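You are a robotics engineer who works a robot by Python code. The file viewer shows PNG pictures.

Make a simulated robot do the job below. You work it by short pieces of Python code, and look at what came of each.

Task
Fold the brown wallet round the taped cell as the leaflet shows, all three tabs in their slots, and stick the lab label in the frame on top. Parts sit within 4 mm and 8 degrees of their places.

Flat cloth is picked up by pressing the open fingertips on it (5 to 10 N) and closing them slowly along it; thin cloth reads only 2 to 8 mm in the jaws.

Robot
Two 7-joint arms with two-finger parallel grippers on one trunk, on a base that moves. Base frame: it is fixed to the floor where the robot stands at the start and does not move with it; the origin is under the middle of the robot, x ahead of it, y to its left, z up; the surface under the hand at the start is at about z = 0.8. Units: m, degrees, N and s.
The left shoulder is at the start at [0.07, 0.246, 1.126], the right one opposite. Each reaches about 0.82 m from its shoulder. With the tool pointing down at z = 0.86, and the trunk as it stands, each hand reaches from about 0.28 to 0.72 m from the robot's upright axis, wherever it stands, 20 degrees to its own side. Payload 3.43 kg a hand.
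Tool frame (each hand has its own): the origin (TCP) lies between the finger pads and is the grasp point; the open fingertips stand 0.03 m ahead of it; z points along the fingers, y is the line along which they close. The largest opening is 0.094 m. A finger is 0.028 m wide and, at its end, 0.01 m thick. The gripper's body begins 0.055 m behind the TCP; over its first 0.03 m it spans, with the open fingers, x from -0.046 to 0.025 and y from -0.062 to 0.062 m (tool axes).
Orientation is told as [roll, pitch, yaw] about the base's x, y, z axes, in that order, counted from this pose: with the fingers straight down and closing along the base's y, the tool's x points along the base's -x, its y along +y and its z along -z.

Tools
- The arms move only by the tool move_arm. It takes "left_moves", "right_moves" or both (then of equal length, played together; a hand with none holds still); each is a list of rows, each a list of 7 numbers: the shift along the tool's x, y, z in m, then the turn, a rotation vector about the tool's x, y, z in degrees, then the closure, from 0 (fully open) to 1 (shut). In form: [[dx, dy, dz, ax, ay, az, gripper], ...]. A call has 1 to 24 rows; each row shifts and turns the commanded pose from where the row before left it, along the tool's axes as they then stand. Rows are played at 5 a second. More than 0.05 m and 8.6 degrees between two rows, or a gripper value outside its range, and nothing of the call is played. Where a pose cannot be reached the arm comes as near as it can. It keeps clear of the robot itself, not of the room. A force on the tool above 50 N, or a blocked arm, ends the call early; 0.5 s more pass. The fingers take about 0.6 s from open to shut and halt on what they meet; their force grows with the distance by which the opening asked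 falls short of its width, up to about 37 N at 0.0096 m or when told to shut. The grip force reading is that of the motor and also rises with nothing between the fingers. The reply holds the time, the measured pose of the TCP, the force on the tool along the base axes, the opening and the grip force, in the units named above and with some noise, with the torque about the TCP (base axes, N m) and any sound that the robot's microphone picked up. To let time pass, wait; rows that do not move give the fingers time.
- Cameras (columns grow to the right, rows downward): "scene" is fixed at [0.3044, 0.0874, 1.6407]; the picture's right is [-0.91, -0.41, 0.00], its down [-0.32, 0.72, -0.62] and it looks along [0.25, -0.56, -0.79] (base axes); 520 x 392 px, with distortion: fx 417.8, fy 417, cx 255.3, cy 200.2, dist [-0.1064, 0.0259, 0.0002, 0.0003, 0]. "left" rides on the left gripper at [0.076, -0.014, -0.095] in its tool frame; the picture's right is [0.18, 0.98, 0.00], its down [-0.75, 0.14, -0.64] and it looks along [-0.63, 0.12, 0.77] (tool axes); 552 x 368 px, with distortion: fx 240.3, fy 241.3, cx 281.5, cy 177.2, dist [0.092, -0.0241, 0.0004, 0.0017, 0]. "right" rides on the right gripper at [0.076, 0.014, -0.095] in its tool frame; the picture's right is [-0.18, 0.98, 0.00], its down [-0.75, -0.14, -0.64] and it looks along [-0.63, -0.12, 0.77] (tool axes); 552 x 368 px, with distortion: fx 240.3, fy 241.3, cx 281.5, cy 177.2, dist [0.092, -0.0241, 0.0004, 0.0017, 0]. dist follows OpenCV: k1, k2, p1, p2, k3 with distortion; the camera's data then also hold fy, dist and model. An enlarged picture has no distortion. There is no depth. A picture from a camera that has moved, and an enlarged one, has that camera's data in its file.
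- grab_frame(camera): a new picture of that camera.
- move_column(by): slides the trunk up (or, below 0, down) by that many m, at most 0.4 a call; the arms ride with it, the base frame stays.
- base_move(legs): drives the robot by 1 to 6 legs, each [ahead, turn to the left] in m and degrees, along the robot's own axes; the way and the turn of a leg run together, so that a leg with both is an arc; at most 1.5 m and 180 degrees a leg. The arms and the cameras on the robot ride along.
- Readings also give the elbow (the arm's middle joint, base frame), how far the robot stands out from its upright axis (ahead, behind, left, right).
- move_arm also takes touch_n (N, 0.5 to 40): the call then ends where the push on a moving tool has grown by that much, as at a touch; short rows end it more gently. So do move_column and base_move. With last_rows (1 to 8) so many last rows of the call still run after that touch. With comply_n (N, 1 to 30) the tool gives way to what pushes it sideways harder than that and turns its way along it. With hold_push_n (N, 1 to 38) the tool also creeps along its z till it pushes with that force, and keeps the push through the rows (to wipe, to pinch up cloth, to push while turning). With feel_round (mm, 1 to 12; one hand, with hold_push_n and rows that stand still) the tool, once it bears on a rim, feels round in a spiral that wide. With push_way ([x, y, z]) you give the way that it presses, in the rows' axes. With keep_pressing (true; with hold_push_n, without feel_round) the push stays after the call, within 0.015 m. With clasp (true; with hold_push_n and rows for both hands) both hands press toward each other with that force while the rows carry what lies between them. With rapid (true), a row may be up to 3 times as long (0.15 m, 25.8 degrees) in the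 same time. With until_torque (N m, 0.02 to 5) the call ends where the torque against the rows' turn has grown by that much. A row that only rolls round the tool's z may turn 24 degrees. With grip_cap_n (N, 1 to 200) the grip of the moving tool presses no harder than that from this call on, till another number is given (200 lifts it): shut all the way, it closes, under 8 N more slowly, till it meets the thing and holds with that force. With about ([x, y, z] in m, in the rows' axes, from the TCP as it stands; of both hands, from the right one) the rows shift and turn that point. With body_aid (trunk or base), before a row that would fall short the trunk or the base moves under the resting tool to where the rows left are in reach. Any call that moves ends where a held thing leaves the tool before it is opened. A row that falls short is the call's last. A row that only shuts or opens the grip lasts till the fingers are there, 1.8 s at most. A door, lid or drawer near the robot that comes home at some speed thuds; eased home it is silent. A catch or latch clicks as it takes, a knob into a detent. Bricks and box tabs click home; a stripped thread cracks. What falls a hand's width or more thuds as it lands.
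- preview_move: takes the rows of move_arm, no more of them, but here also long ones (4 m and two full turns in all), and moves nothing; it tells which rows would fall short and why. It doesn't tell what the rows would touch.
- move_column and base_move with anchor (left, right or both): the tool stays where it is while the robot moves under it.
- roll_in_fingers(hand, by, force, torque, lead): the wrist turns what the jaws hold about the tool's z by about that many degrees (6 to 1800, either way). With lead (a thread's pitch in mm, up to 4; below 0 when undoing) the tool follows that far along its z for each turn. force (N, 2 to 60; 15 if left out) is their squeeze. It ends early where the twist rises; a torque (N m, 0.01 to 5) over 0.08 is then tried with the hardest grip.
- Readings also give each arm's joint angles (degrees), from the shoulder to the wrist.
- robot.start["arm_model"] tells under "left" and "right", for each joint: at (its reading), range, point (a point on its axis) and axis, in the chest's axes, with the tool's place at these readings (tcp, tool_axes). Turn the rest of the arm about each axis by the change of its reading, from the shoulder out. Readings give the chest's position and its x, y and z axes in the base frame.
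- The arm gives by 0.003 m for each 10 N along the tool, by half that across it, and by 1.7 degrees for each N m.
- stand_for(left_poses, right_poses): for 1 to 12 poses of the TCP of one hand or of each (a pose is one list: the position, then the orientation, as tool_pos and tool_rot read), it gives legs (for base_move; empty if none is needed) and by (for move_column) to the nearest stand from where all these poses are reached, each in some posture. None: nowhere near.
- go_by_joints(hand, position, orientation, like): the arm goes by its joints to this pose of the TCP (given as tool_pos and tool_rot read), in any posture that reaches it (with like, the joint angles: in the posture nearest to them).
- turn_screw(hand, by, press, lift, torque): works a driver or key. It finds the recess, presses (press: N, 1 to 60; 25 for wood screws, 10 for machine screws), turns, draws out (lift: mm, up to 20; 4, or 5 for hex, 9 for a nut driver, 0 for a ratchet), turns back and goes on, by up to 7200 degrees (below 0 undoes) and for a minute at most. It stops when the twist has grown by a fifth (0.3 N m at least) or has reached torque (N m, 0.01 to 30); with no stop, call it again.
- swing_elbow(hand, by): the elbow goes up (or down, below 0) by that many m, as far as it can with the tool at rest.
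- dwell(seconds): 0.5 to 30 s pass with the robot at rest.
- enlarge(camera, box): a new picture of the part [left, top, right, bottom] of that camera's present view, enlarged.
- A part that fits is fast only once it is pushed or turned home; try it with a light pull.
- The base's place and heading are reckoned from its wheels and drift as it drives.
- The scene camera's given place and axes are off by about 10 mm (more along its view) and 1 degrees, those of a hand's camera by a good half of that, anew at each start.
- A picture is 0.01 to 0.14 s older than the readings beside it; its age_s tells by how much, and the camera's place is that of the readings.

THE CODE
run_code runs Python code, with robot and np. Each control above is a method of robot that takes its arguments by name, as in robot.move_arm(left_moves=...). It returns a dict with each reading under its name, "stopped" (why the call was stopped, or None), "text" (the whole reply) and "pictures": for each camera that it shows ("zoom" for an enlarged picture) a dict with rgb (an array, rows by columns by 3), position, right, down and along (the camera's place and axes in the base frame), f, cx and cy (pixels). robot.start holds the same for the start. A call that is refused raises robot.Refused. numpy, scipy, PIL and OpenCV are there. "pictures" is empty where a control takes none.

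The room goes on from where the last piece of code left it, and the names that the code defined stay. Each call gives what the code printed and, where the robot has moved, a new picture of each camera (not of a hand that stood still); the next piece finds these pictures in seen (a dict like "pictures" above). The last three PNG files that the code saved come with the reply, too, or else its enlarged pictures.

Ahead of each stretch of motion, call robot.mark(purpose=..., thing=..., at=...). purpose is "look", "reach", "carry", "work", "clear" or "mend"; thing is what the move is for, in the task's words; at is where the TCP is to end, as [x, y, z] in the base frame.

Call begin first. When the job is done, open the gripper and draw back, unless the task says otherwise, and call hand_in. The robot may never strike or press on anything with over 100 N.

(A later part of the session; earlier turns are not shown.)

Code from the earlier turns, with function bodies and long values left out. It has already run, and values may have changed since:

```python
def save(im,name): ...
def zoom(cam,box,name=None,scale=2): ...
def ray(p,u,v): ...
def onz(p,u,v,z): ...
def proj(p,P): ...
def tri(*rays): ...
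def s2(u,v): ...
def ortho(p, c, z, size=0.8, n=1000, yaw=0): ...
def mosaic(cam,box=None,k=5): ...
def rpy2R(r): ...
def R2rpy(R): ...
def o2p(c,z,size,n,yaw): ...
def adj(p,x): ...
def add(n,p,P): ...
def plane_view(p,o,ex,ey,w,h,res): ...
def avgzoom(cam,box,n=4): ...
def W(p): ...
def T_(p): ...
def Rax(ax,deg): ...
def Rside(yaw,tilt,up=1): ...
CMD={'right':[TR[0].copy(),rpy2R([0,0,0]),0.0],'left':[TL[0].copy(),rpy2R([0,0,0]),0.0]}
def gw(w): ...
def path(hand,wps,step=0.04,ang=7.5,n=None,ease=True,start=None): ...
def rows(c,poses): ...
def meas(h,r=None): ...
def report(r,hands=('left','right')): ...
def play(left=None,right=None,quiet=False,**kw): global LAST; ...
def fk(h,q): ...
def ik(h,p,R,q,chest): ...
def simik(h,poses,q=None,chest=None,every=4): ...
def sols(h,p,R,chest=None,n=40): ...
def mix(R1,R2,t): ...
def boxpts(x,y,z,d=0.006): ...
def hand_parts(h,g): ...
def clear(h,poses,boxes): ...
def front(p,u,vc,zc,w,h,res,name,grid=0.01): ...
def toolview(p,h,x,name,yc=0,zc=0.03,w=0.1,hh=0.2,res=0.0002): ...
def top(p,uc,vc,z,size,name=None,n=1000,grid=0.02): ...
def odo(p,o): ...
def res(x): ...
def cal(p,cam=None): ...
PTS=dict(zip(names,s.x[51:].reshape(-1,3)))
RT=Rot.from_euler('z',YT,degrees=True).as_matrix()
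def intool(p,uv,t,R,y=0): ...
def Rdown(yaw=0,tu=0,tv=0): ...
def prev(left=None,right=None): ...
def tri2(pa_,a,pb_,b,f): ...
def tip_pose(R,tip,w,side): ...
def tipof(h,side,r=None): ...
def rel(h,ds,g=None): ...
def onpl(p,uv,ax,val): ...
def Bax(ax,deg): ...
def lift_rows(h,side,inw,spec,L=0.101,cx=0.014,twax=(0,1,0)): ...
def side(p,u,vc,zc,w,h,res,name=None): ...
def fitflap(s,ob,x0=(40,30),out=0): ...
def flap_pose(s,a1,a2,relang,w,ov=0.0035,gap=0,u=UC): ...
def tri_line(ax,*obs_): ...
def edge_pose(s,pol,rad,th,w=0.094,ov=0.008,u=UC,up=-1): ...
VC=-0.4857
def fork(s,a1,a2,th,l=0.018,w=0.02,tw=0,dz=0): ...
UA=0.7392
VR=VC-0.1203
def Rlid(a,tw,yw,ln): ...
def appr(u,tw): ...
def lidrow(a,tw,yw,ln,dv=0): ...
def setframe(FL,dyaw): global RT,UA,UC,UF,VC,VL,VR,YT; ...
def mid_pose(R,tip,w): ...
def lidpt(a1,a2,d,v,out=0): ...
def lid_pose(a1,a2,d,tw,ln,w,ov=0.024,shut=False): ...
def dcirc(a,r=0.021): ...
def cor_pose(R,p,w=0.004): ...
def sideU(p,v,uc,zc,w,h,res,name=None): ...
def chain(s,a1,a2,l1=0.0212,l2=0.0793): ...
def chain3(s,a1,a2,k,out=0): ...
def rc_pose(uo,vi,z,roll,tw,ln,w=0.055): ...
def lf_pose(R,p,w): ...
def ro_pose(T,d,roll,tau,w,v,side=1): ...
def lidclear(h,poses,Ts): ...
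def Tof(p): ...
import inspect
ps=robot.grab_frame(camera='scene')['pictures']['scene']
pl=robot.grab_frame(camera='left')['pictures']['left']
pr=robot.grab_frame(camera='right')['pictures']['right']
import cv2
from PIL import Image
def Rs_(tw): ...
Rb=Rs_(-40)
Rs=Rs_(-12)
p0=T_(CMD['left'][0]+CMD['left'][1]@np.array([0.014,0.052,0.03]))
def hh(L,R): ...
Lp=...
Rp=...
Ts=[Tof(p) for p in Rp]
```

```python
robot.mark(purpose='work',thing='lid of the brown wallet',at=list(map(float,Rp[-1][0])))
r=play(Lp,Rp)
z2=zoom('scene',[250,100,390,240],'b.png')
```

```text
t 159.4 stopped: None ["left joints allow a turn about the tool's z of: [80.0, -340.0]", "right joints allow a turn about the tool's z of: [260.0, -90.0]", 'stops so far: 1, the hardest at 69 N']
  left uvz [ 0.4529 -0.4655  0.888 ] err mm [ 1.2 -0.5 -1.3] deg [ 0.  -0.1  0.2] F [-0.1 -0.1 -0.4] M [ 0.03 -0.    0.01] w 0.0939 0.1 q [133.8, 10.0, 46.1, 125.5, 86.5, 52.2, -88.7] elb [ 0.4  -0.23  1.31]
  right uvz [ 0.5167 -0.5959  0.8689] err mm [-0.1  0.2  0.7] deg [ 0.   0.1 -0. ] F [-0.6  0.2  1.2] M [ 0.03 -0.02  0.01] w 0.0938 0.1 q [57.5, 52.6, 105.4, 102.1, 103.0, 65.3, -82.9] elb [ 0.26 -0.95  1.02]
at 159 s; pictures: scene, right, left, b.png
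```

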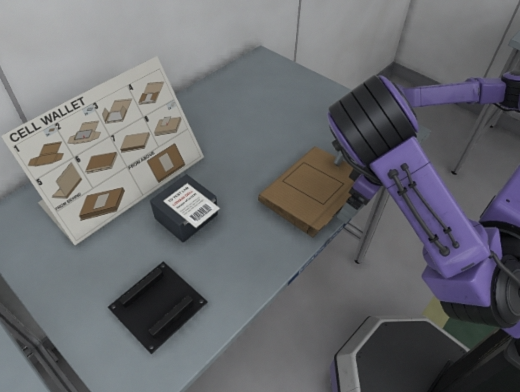

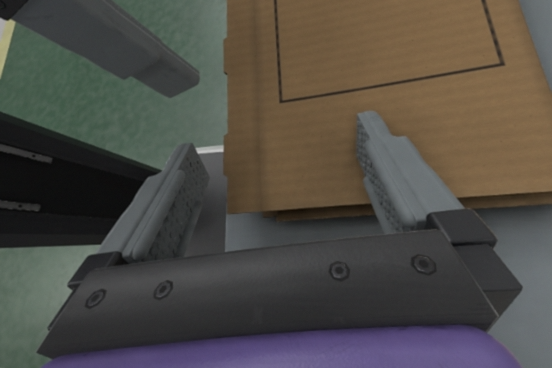

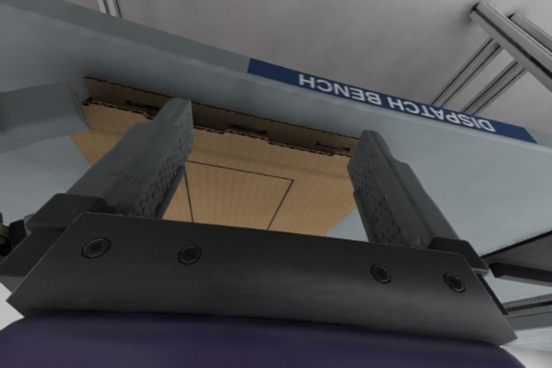

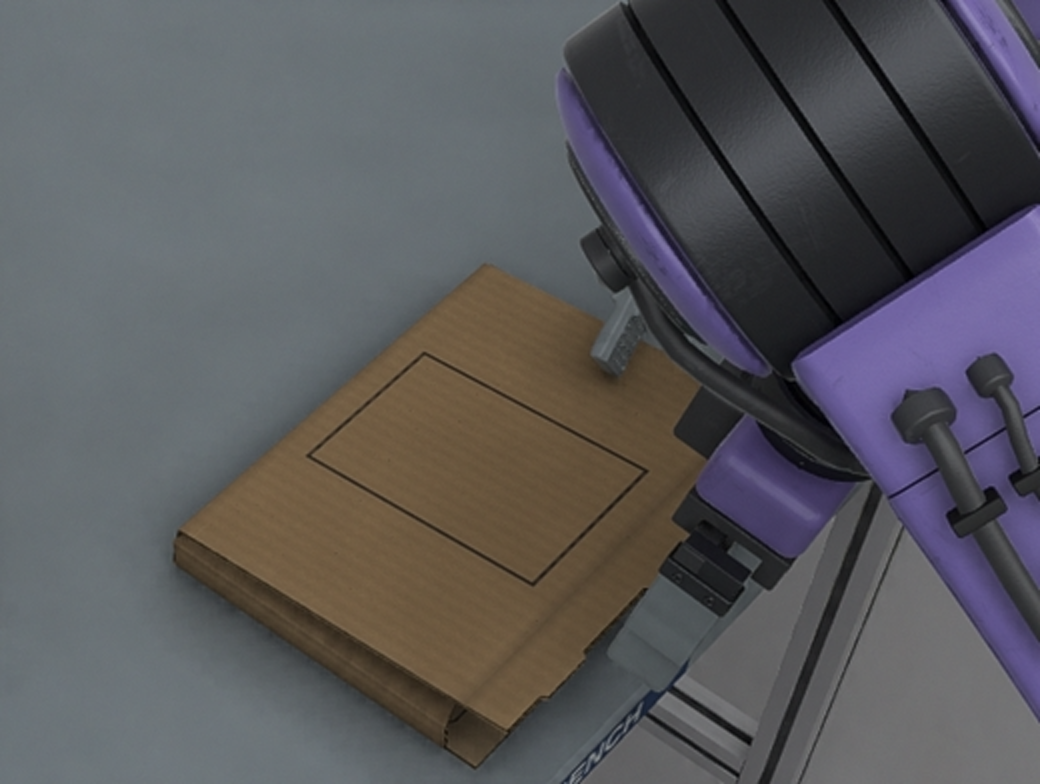

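```python
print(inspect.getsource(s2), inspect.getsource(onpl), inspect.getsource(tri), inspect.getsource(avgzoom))
zr=zoom('right',[200,0,480,240],'a.png')
zl=zoom('left',[70,40,380,200],'b.png')
zs=zoom('scene',[255,170,345,240],'c.png')
print(zr['rgb'].shape, zl['rgb'].shape, zs['rgb'].shape)
```

```text
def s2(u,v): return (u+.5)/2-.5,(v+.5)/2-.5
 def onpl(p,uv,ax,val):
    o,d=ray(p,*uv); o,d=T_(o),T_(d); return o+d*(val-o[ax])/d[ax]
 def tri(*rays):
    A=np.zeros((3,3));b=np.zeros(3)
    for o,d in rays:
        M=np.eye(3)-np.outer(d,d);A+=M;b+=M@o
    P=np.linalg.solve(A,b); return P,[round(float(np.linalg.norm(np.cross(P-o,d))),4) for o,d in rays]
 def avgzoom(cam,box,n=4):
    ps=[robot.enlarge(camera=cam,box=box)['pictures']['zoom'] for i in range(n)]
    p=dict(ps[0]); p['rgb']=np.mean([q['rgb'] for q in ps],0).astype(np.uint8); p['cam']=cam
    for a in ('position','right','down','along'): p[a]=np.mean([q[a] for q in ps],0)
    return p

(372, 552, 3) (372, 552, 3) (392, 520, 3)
at 159 s; pictures: a.png, b.png, c.png
```

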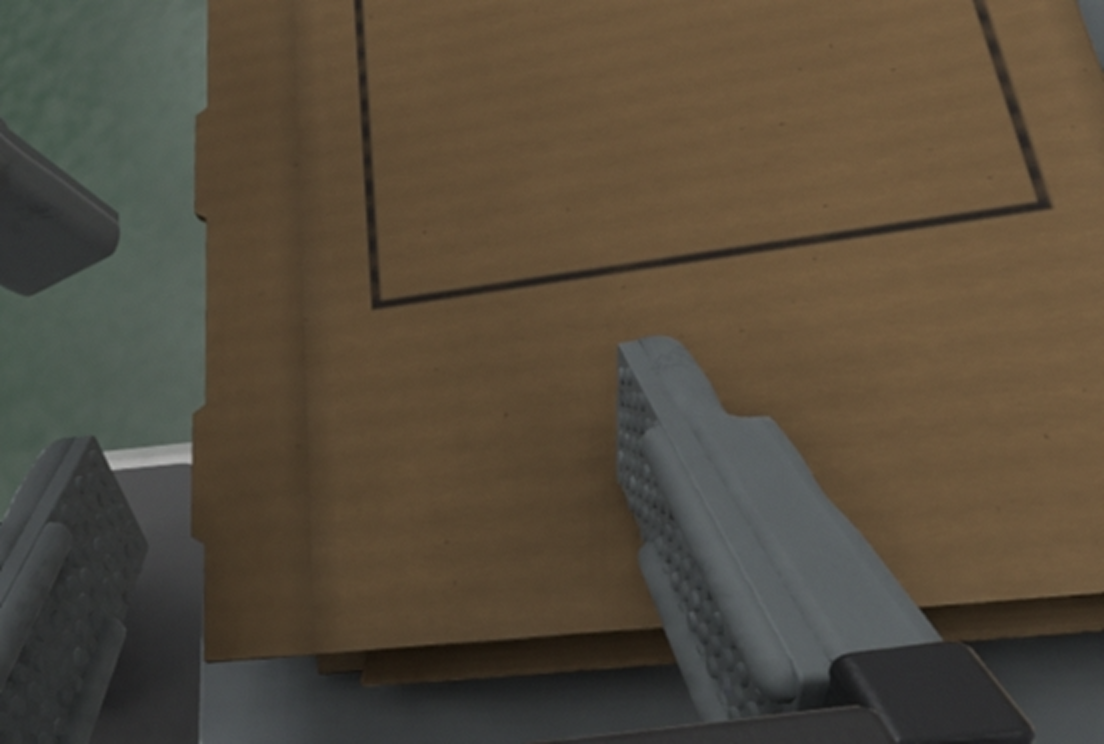

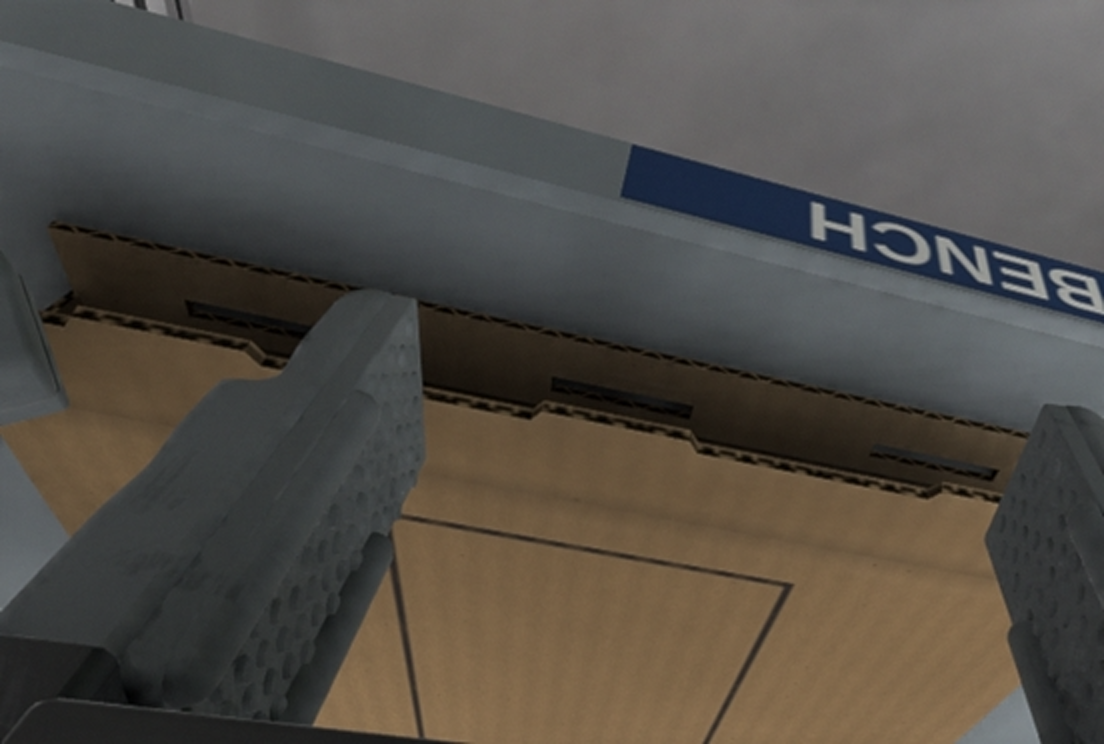

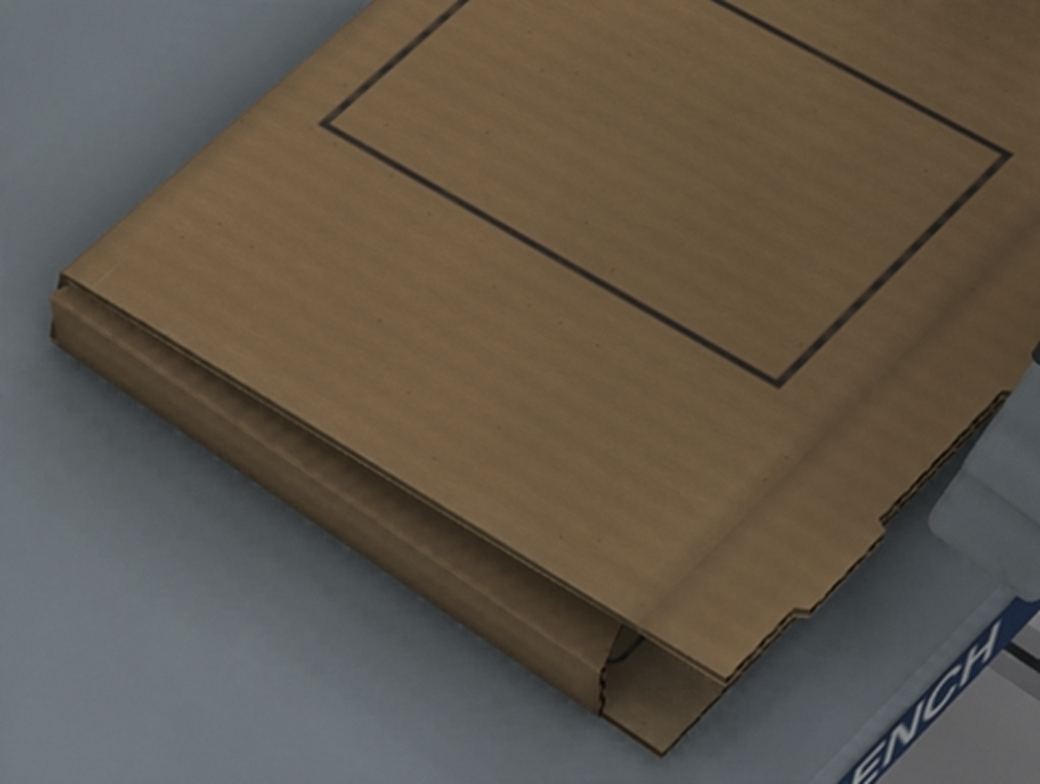

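```python
cr,cl,cs=cal(zr,'right'),cal(zl,'left'),cal(zs,'scene')
def t3(*obs):
    P,e=tri(*[ray(c,*s2(*uv)) for c,uv in obs]); return T_(P),e
print('frame FL',t3((cl,(791,586)),(cs,(779,384))))
print('frame FR',t3((cr,(377,304)),(cs,(1008,155))))
print('frame FR',t3((cr,(377,304)),(cl,(391,516))))
print('strip R corner',t3((cr,(206,662)),(cl,(45,323))))
print('mid tab R',t3((cr,(196,213)),(cl,(546,410))), 'mid tab L',t3((cr,(197,115)),(cl,(690,440))))
print('left tab R',t3((cs,(883,533)),(cl,(944,491))))
print('base FL scene',onpl(cs,s2(664,751),2,0.803),'base FR left',onpl(cl,s2(51,229),2,0.803),'right',onpl(cr,s2(319,672),2,0.803))
for uv in [(553,378),(693,406),(553,393),(690,419),(187,302),(191,318),(872,446),(997,471)]: print('slot',onpl(cl,s2(*uv),2,0.803))
for n,uv in [('strip L',(724,679)),('crease L',(633,622)),('lid back L',(63,273)),('spine bot',(52,337)),('wall front bot',(601,714)),('wall front top',(604,672))]: print(n,onpl(cs,s2(*uv),1,-0.379))
sideU(cs,-0.379,0.58,0.82,0.22,0.07,0.0002,'a.png')
```

```text
frame FL (array([ 0.5243, -0.4403,  0.8396]), [0.0007, 0.0007])
frame FR (array([ 0.519 , -0.5317,  0.8382]), [0.0007, 0.0007])
frame FR (array([ 0.5202, -0.5312,  0.839 ]), [0.0008, 0.0008])
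strip R corner (array([ 0.4796, -0.5957,  0.836 ]), [0.0092, 0.0092])
mid tab R (array([ 0.4801, -0.4971,  0.8413]), [0.0004, 0.0004]) mid tab L (array([ 0.482 , -0.4697,  0.8416]), [0.0, 0.0])
left tab R (array([ 0.4843, -0.4177,  0.8412]), [0.0009, 0.0009])
base FL scene [ 0.5007 -0.3642  0.803 ] base FR left [ 0.4884 -0.604   0.803 ] right [ 0.487 -0.604  0.803]
slot [ 0.5063 -0.5019  0.803 ]
slot [ 0.508  -0.4686  0.803 ]
slot [ 0.5109 -0.5019  0.803 ]
slot [ 0.5122 -0.4688  0.803 ]
slot [ 0.5016 -0.5815  0.803 ]
slot [ 0.506 -0.582  0.803]
slot [ 0.5115 -0.4232  0.803 ]
slot [ 0.5132 -0.3898  0.803 ]
strip L [ 0.4967 -0.379   0.8173]
crease L [ 0.5203 -0.379   0.8183]
lid back L [ 0.6778 -0.379   0.8216]
spine bot [ 0.6806 -0.379   0.7961]
wall front bot [ 0.5239 -0.379   0.7796]
wall front top [ 0.525  -0.379   0.7951]
at 159 s; pictures: a.png
```

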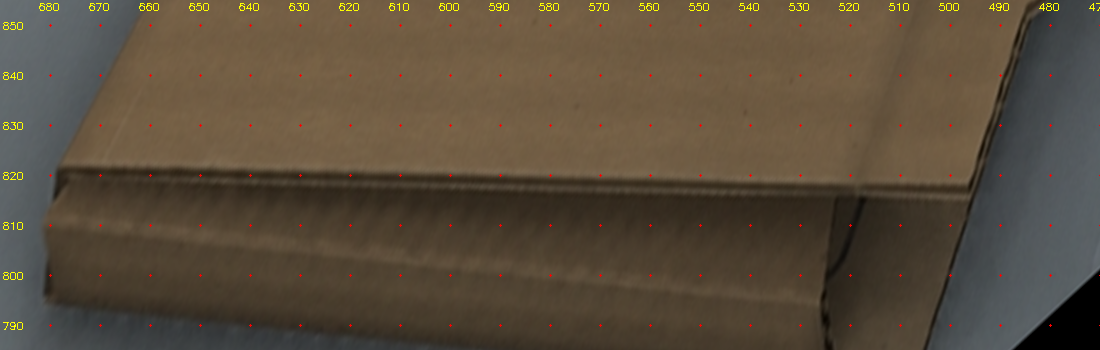

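```python
setframe([0.5025,-0.3638,0.803],-3.46); Rl0=Rside(90,87,-1)
print(T_(CMD['left'][0]),T_(CMD['right'][0]))
print({k:T_(v).round(4) for k,v in PTS.items()})
uc=UF+0.0132; zc=0.8275
def lc_pose(tw,p,w=0.094):
    R=Rs_(tw); return [W(p)-R@np.array([-0.014,0,0.03]),R,gw(w)]
def Rbf(dip,tau,xu=-0.02):
    x=np.array([xu,np.sin(np.radians(tau)),np.cos(np.radians(tau))]); x/=np.linalg.norm(x)
    yz=-np.sin(np.radians(dip)); yv=(-x[0]*0.97-x[2]*yz)/x[1]; y=np.array([np.sqrt(1-yv**2-yz**2),yv,yz]); x-=y*(x@y); x/=np.linalg.norm(x)
    return RT@np.stack([x,y,np.cross(x,y)],1)
def bf_pose(R,uo,vo,zi,w=0.094):
    Rq=RT.T@R; o=Rq@[-0.014,w/2,0.03]; i=Rq@[-0.014,-w/2,0.03]
    return [W([uo-o[0],vo-o[1],zi-i[2]]),R,gw(w)]
Rf=Rbf(9,45); print(RT.T@Rf)
vL=VC+0.01
Lp=path('left',[lc_pose(-8,[uc-0.023,vL,0.853]),lc_pose(-6,[uc-0.019,vL,0.844]),lc_pose(-6,[uc-0.019,vL,0.834])],step=0.012)
Rp=[CMD['right']]*(len(Lp)-1)+path('right',[rel('right',[[0.01,0.005,0.015]])[0],bf_pose(mix(CMD['right'][1],Rf,.8),UA-0.005,VC-0.02,0.858),bf_pose(Rf,UA+0.012,VC-0.003,0.848),bf_pose(Rf,UA+0.009,VC-0.003,0.836)],step=0.025)
hh(Lp,Rp); prev(Lp,Rp); simik('left',Lp); simik('right',Rp)
clear('right',Rp[len(Lp)+1:],{'wallet':([UF,VR,0.8],[UA+0.0015,VL,0.832])})
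sideU(cs,VL-0.0005,0.6,0.82,0.22,0.07,0.0002,'a.png')
```

```text
frame -17.434377794647613 0.5235399771904197 0.6188399771904196 0.6995399771904196 -0.33281012947843824 -0.45311012947843826 -0.5734101294784383
[ 0.479  -0.4369  0.8893] [ 0.5518 -0.5638  0.8682]
{'c_L': array([0.5846, 0.0586, 0.8392]), 'c_h': array([ 0.5772, -0.0082,  0.8389]), 'c_qr': array([0.5762, 0.086 , 0.8386]), 'c_qr2': array([0.5928, 0.0701, 0.8387]), 'e_bl': array([0.5564, 0.1084, 0.8338]), 'e_br': array([ 0.5581, -0.0415,  0.8341]), 'e_tr': array([ 0.7709, -0.0396,  0.834 ]), 'l_bl': array([ 0.7131, -0.1326,  0.8759]), 'l_br': array([ 0.7114, -0.2092,  0.8758]), 'l_tl': array([ 0.8276, -0.1353,  0.8764]), 'l_tr': array([ 0.8263, -0.2119,  0.8762]), 'w_bL': array([ 0.5512, -0.3802,  0.8035]), 'w_bR': array([ 0.5437, -0.62  ,  0.8033]), 'w_cL': array([ 0.7256, -0.3849,  0.8037]), 'w_cR': array([ 0.7175, -0.6258,  0.8035]), 'w_dot': array([ 0.9112, -0.5882,  0.8034]), 'w_dot2': array([ 0.742 , -0.4228,  0.8035]), 'w_flL1': array([ 0.7041, -0.2839,  0.8034]), 'w_flL2': array([ 0.5952, -0.2806,  0.8035]), 'w_flR1': array([ 0.6895, -0.7252,  0.8035]), 'w_lidL': array([ 0.939 , -0.3922,  0.8034]), 'w_lidR': array([ 0.9311, -0.6329,  0.8034]), 'w_s1': array([ 0.565 , -0.4375,  0.8036]), 'w_s2': array([ 0.5624, -0.517 ,  0.8036]), 'w_s3': array([ 0.5598, -0.5964,  0.8035]), 'w_txt': array([ 0.6356, -0.5486,  0.8037]), 'x_leaf': array([ 0.9312, -0.1411,  0.8117]), 'x_leaf2': array([ 0.9281, -0.1935,  0.817 ]), 'x_leaf3': array([ 0.9232, -0.2866,  0.8173])}
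[[-0.02    0.9704 -0.2406]
 [ 0.707   0.1839  0.6829]
 [ 0.707  -0.1564 -0.6897]]
hands [0.038 0.033 0.029 0.029 0.026 0.021 0.017 0.032 0.05  0.062 0.076 0.087 0.089]
13 every row is in reach
3 [ 119.   17.   52.  117.   82.   63. -104.] 0.0 elb [ 0.45 -0.17  1.25] wr [ 0.48 -0.44  1.06]
4 [ 118.   17.   52.  117.   80.   64. -104.] 0.0 elb [ 0.45 -0.17  1.24] wr [ 0.48 -0.44  1.05]
3 [ 64.  53.  98. 102. 109.  62. -84.] 0.0 elb [ 0.32 -0.93  1.04] wr [ 0.57 -0.72  0.98]
7 [ 72.  40.  94.  86. 107.  70. -86.] 0.0 elb [ 0.38 -0.88  1.05] wr [ 0.64 -0.68  1.  ]
11 [ 77.  15.  91.  53. 103.  85. -98.] 0.0 elb [ 0.43 -0.77  1.06] wr [ 0.72 -0.61  1.  ]
12 [ 76.  15.  91.  53. 103.  85. -98.] 0.0 elb [ 0.43 -0.77  1.06] wr [ 0.72 -0.61  0.99]
{'wallet': (0.004, 'f-', 6)}
at 159 s; pictures: scene, a.png
```

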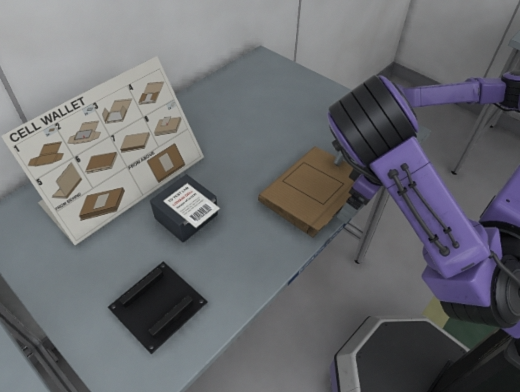

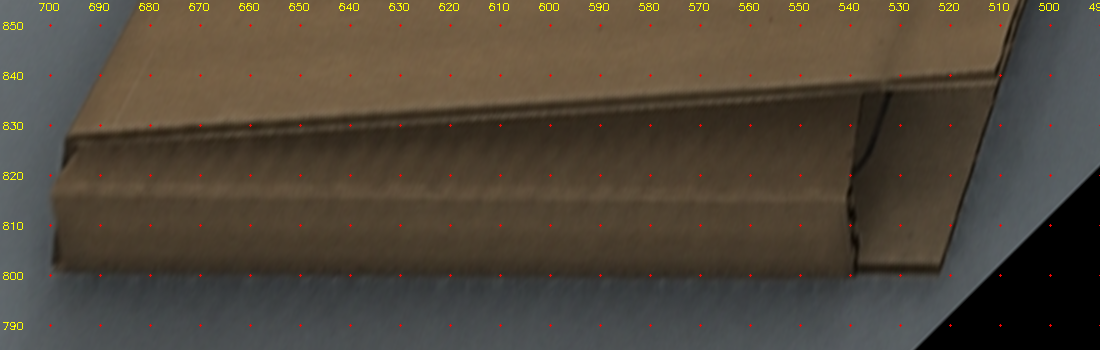

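```python
robot.mark(purpose='reach',thing='front strip with the tabs (left) and spine of the wallet (right)',at=list(map(float,Lp[-1][0])))
r=play(Lp,Rp)
zs=zoom('scene',[255,170,345,240],'c.png')
zl=zoom('left',[70,20,480,220],'b.png')
```

```text
t 162.4 stopped: None ["left joints allow a turn about the tool's z of: [70.0, -280.0]", "right joints allow a turn about the tool's z of: [270.0, -70.0]", 'stops so far: 1, the hardest at 69 N']
  left uvz [ 0.5007 -0.4427  0.8628] err mm [0.1 0.4 0.4] deg [0.2 0.1 0.2] F [-0.4  0.7  0.4] M [0.01 0.03 0.03] w 0.0939 0.2 q [125.9, 10.6, 45.1, 116.9, 91.8, 52.9, -103.0] elb [ 0.43 -0.2   1.28]
  right uvz [ 0.6708 -0.4752  0.8594] err mm [0.9 0.2 0.2] deg [0.  0.3 0.1] F [-0.  -0.3  0.7] M [ 0.01 -0.01  0.02] w 0.0936 0.1 q [73.1, 14.5, 96.3, 52.8, 97.3, 87.2, -98.2] elb [ 0.43 -0.77  1.05]
at 162 s; pictures: scene, right, left, c.png, b.png
```

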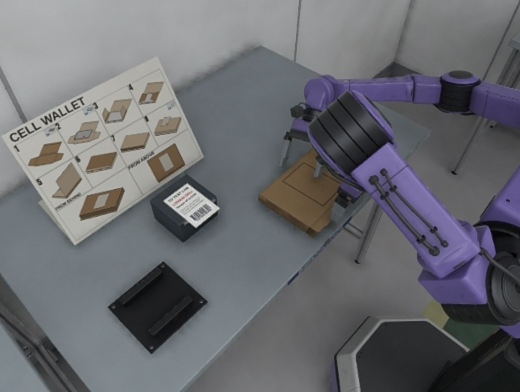

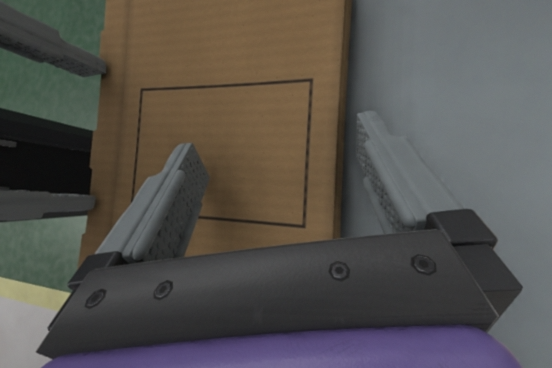

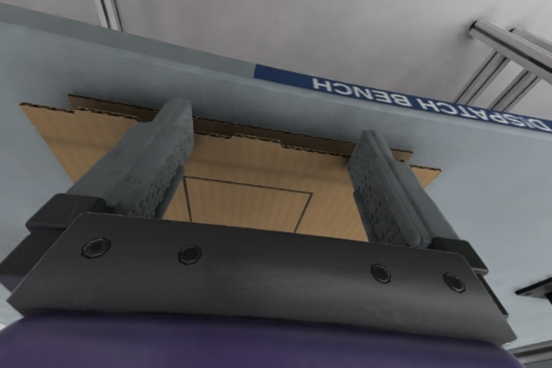

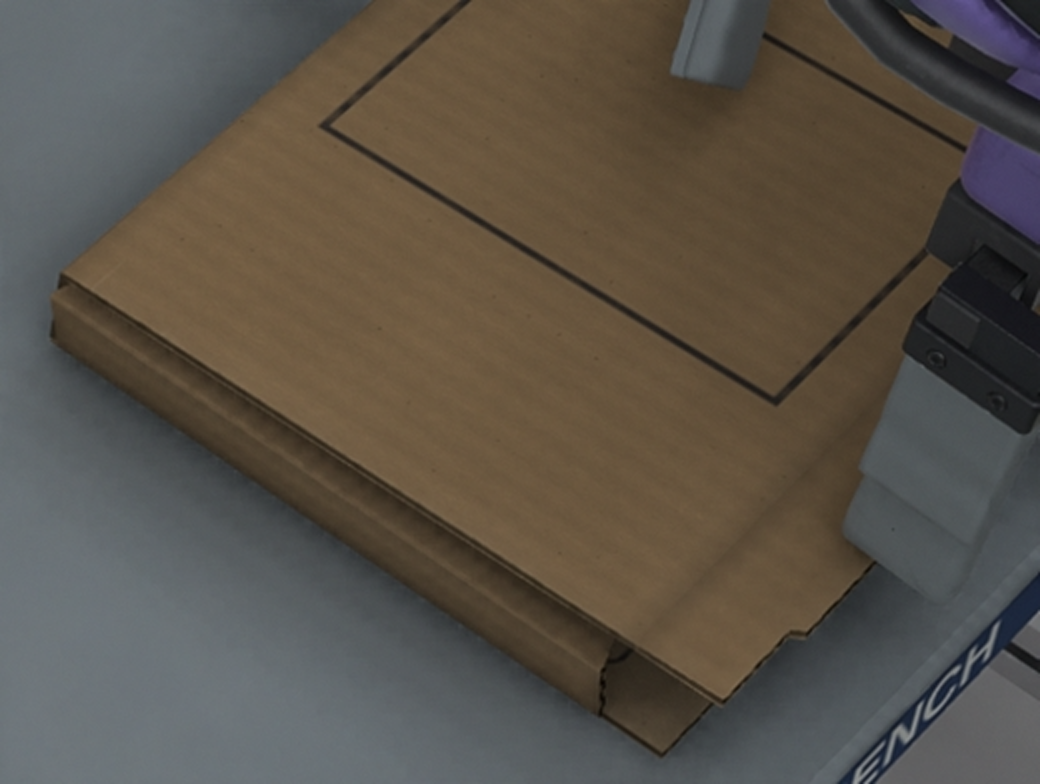

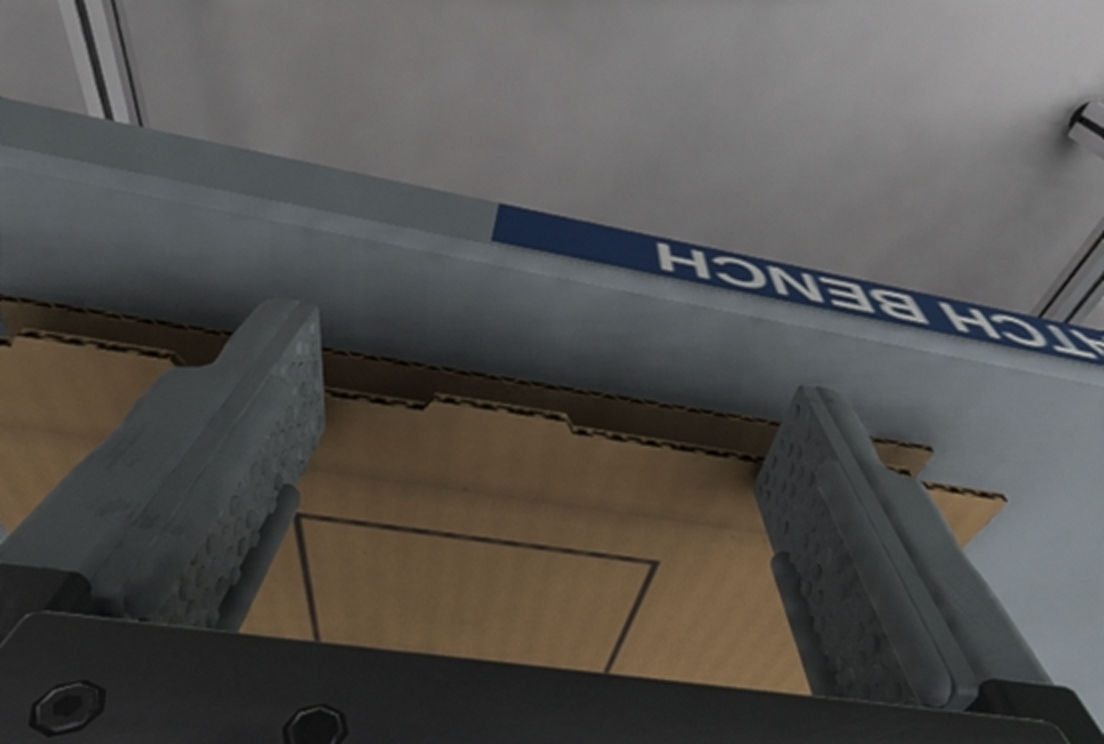

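```python
zs=avgzoom('scene',[255,170,345,240]); cs=cal(zs,'scene'); sideU(cs,VL-0.0005,0.6,0.82,0.22,0.07,0.0002,'a.png')
zr=zoom('right',[280,70,430,240],'b.png'); cr=cal(zr,'right')
zr2=zoom('right',[40,20,180,130],'c.png'); cr2=cal(zr2,'right')
cl=cal(zl,'left')
print('FL by left',onpl(cl,s2(933,453),2,0.803))
print(tipof('right',1),tipof('right',-1))
t,R=meas('right'); print([T_(t+R@[x,0.047,0.03]) for x in (-.014,.014)])
t,R=meas('left'); print([T_(t+R@[-0.014,y,0.03]) for y in (-.052,.052)])
```

```text
FL by left [ 0.5236 -0.3348  0.803 ]
[ 0.7088 -0.446   0.8312] [ 0.6181 -0.4634  0.8463]
[array([ 0.7092, -0.4558,  0.8213]), array([ 0.7087, -0.4361,  0.8411])]
[array([ 0.5179, -0.4946,  0.8342]), array([ 0.5176, -0.3906,  0.8346])]
at 162 s; pictures: a.png, b.png, c.png
```

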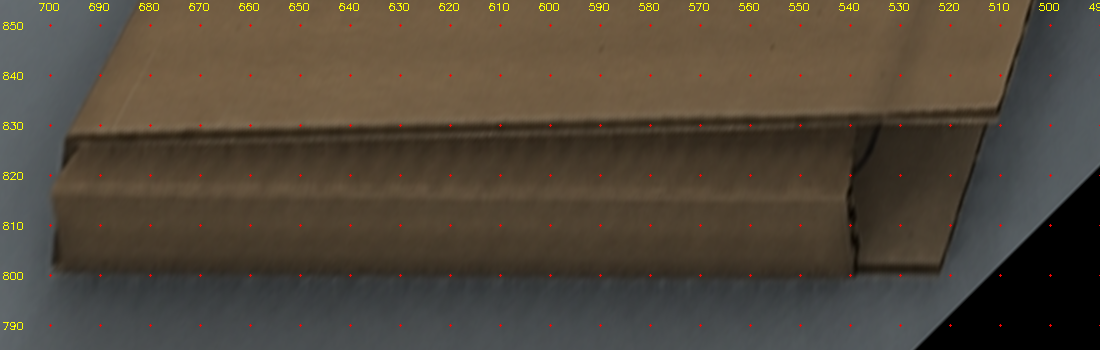

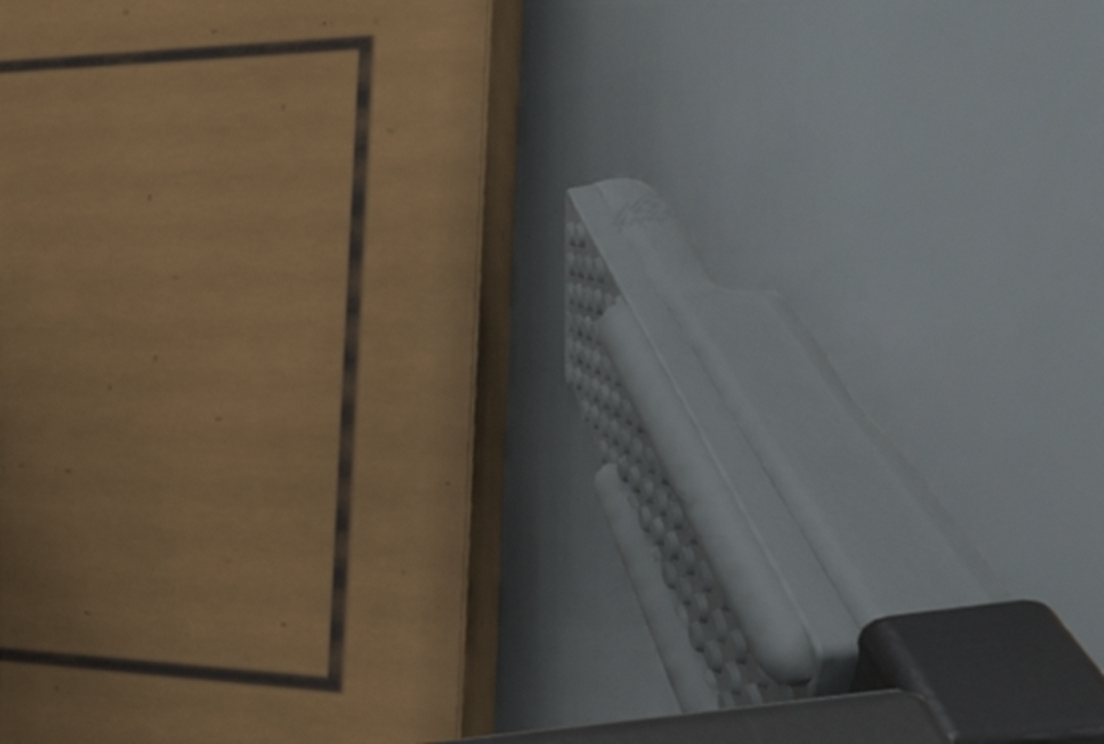

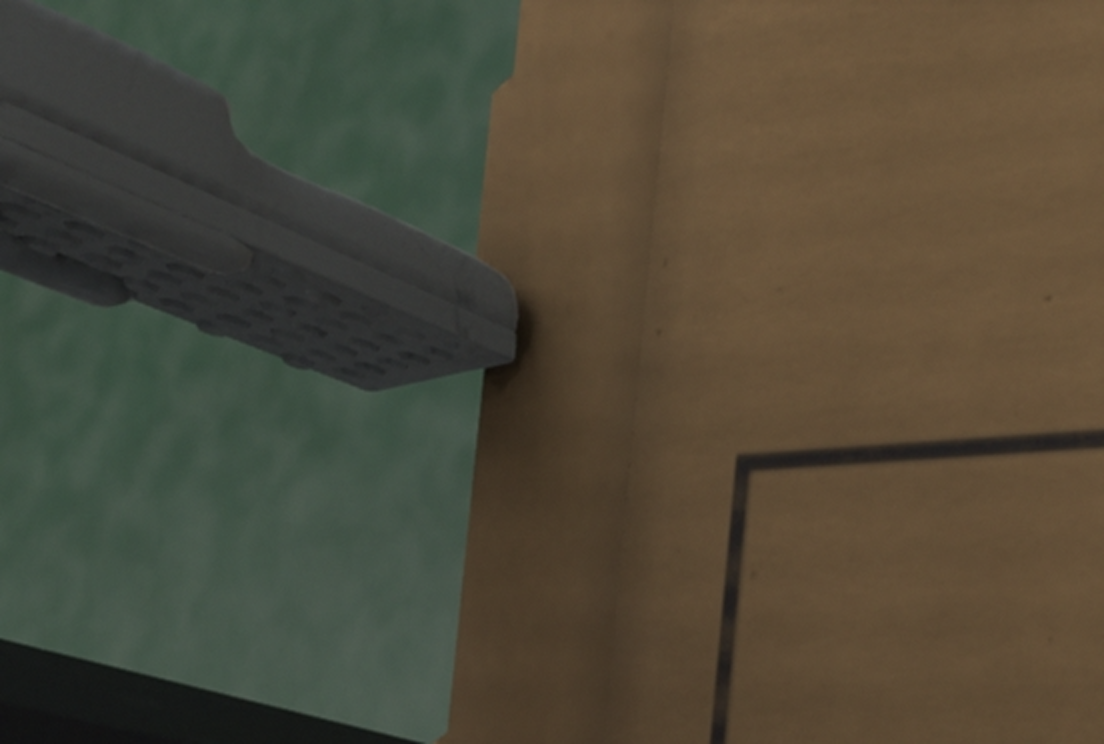

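```python
for uv in [(483,200),(468,560)]: print('spine top',onpl(cr,s2(*uv),2,0.828))
for uv in [(515,200),(500,560)]: print('spine bot',onpl(cr,s2(*uv),2,0.802))
print('finger corners',onpl(cr,s2(567,190),2,0.8411),onpl(cr,s2(566,380),2,0.8213))
for n,uv in [('BL',(367,44)),('BR',(335,684))]: print(n,onpl(cr,s2(*uv),2,0.829))
for n,uv in [('fing',(515,360)),('tabtip',(480,420)),('crease',(637,360)),('FL',(742,463)),('edge',(517,30))]: print(n,onpl(cr2,s2(*uv),2,0.833))
```

```text
spine top [ 0.6969 -0.4331  0.828 ]
spine top [ 0.6968 -0.4824  0.828 ]
spine bot [ 0.6999 -0.425   0.802 ]
spine bot [ 0.6996 -0.4825  0.802 ]
finger corners [ 0.7079 -0.4365  0.8411] [ 0.7086 -0.4569  0.8213]
BL [ 0.68   -0.4101  0.829 ]
BR [ 0.6796 -0.5003  0.829 ]
fing [ 0.5169 -0.3948  0.833 ]
tabtip [ 0.5123 -0.4016  0.833 ]
crease [ 0.5355 -0.3964  0.833 ]
FL [ 0.5519 -0.4096  0.833 ]
edge [ 0.5121 -0.354   0.833 ]
at 162 s; pictures: none, as the robot has not moved
```

```python
def strip_pose(th,lift=0,r=0.019,C=(0.5365,0.827),tw=-6,push=0.0):
    a=np.radians(th); o=0.0015-push
    return lc_pose(tw,[C[0]-r*np.cos(a)-o*np.sin(a),vL,C[1]+lift-r*np.sin(a)+o*np.cos(a)])
Rp=path('right',[bf_pose(Rf,0.7015,VC-0.003,0.8325),bf_pose(Rf,0.6985,VC-0.003,0.832)],n=3)
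Lp=[CMD['left']]+[strip_pose(t,push=p) for t,p in ((0,0),(12,0.001),(25,0.001),(38,0.001),(50,0.001))]; Lp+=[Lp[-1]]*2
robot.mark(purpose='work',thing='front strip with the three tabs',at=list(map(float,strip_pose(90,0.004)[0])))
r=play(Lp,Rp)
def look7():
    global zs,cs,zl,cl
    zs=avgzoom('scene',[280,195,340,240]); cs=cal(zs,'scene'); sideU(cs,VL-0.0005,0.54,0.82,0.1,0.07,0.0001,'a.png')
    zl=zoom('left',[40,20,480,220],'b.png'); cl=cal(zl,'left')
look7()
```

```text
t 164.1 stopped: None ["left joints allow a turn about the tool's z of: [70.0, -270.0]", "right joints allow a turn about the tool's z of: [270.0, -70.0]", 'stops so far: 1, the hardest at 69 N']
  left uvz [ 0.5065 -0.4425  0.843 ] err mm [-0.3  0.6  1.9] deg [-0.1 -0.   0. ] F [-2.2  0.3  4.1] M [-0.08  0.03 -0.1 ] w 0.0939 0.0 q [123.0, 9.5, 43.6, 115.1, 89.7, 50.7, -101.3] elb [ 0.44 -0.2   1.27]
  right uvz [ 0.6606 -0.4747  0.8558] err mm [0.7 0.7 0.6] deg [0.1 0.1 0.2] F [ 2.4 -1.3 -0.4] M [-0.03 -0.02  0.  ] w 0.0939 0.8 q [72.2, 16.7, 96.4, 57.1, 97.0, 85.1, -95.8] elb [ 0.43 -0.78  1.04]
at 164 s; pictures: scene, right, left, a.png, b.png
```

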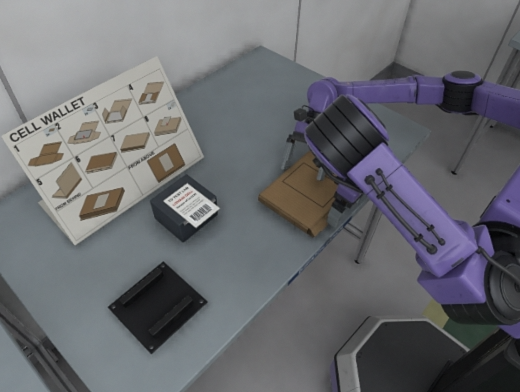

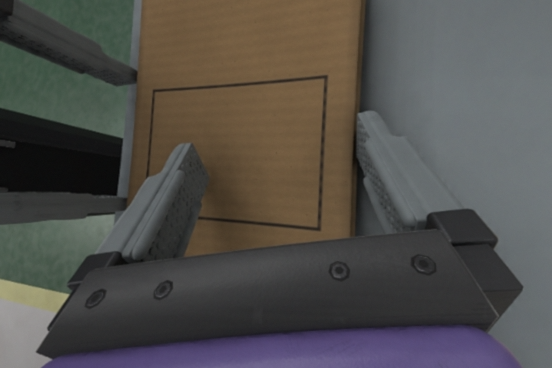

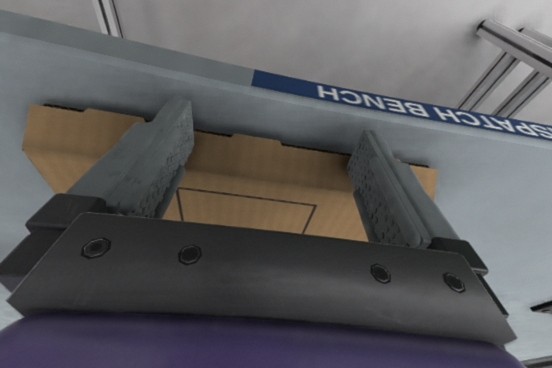

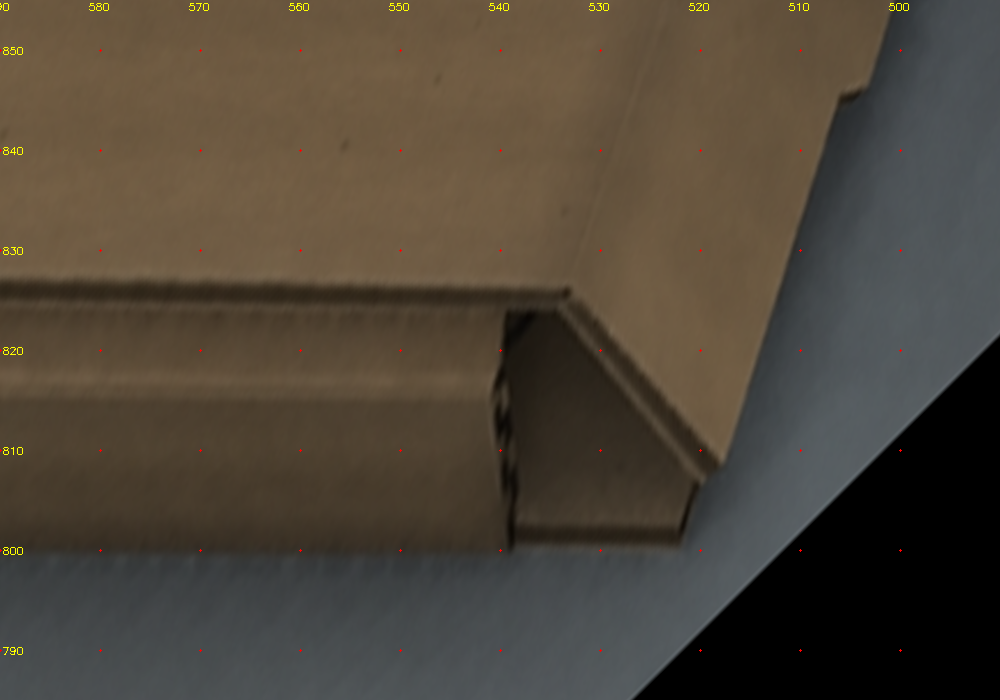

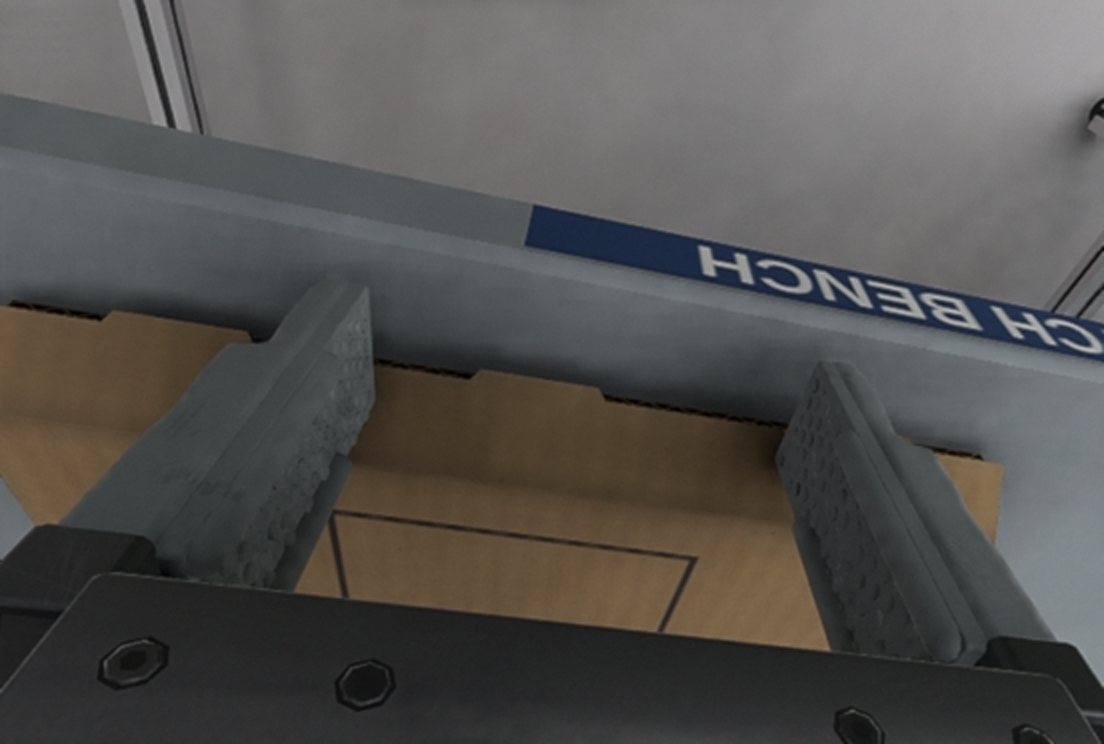

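```python
Lp=rel('left',[[0.002,0,0.002],[0.005,0,0.004],[0.008,0,0.0048],[0.008,0,0.0048],[0.008,0,0.0048]])
Rp=rel('right',[[0,0,0],[0.0005,0,0],[0.0012,0,0]])
r=play(Lp,Rp); look7()
```

```text
t 165.3 stopped: None ["left joints allow a turn about the tool's z of: [60.0, -280.0]", "right joints allow a turn about the tool's z of: [270.0, -70.0]", 'stops so far: 1, the hardest at 69 N']
  left uvz [ 0.5142 -0.4431  0.847 ] err mm [-0.7  0.   1.1] deg [-0.1  0.2 -0.1] F [-5.4  0.7  3.6] M [-0.04  0.09 -0.14] w 0.0939 0.1 q [122.8, 9.9, 44.0, 113.7, 91.0, 51.8, -104.2] elb [ 0.44 -0.2   1.26]
  right uvz [ 0.6616 -0.4755  0.8559] err mm [ 0.5 -0.2  0.7] deg [-0.1 -0.3 -0.4] F [ 4.7  0.2 -1.2] M [ 0.01 -0.16 -0.1 ] w 0.094 1.1 q [72.2, 16.7, 96.5, 57.0, 97.0, 84.8, -95.8] elb [ 0.43 -0.78  1.04]
at 165 s; pictures: scene, left, a.png, b.png
```

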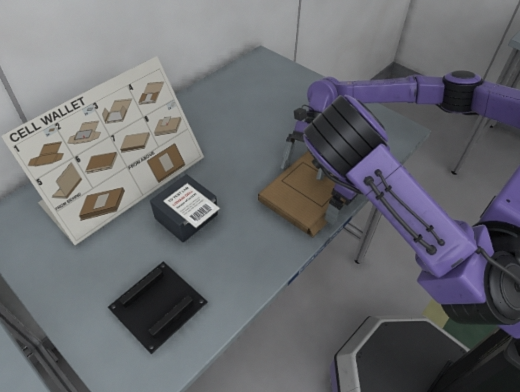

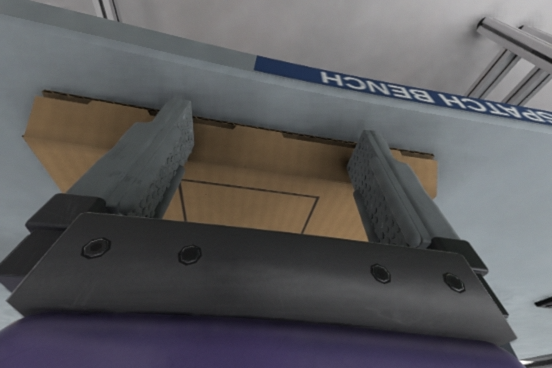

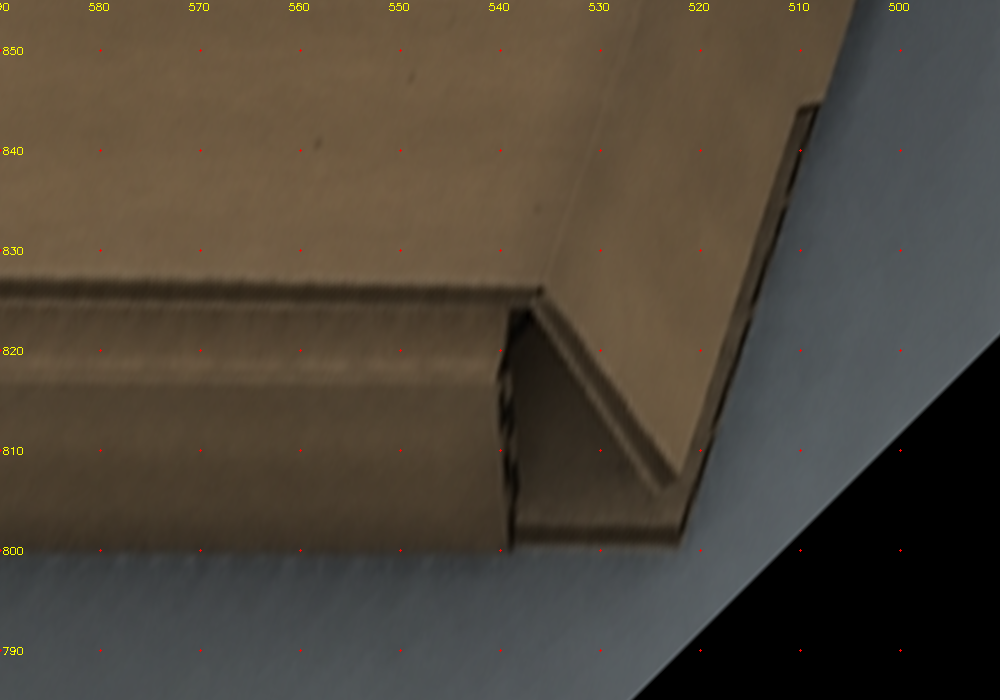

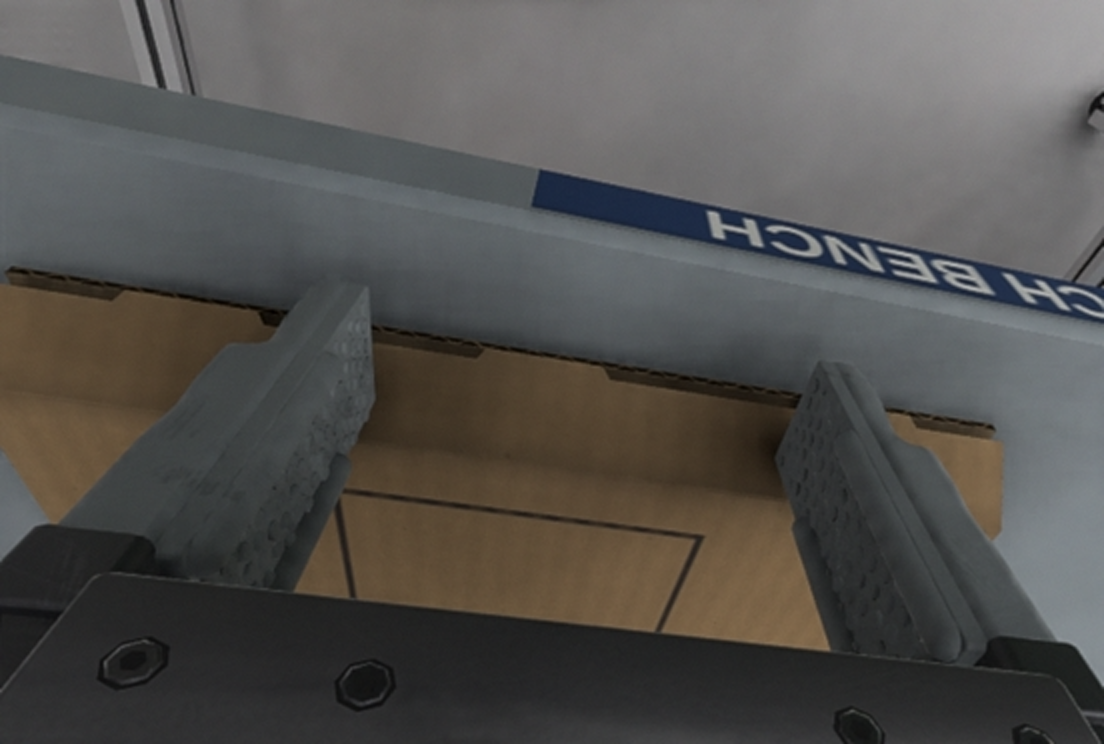

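```python
z1=zoom('left',[70,70,170,135],'a.png'); z2=zoom('left',[215,100,305,160],'b.png'); z3=zoom('scene',[305,208,340,238],'c.png')
```

```text
at 165 s; pictures: a.png, b.png, c.png
```

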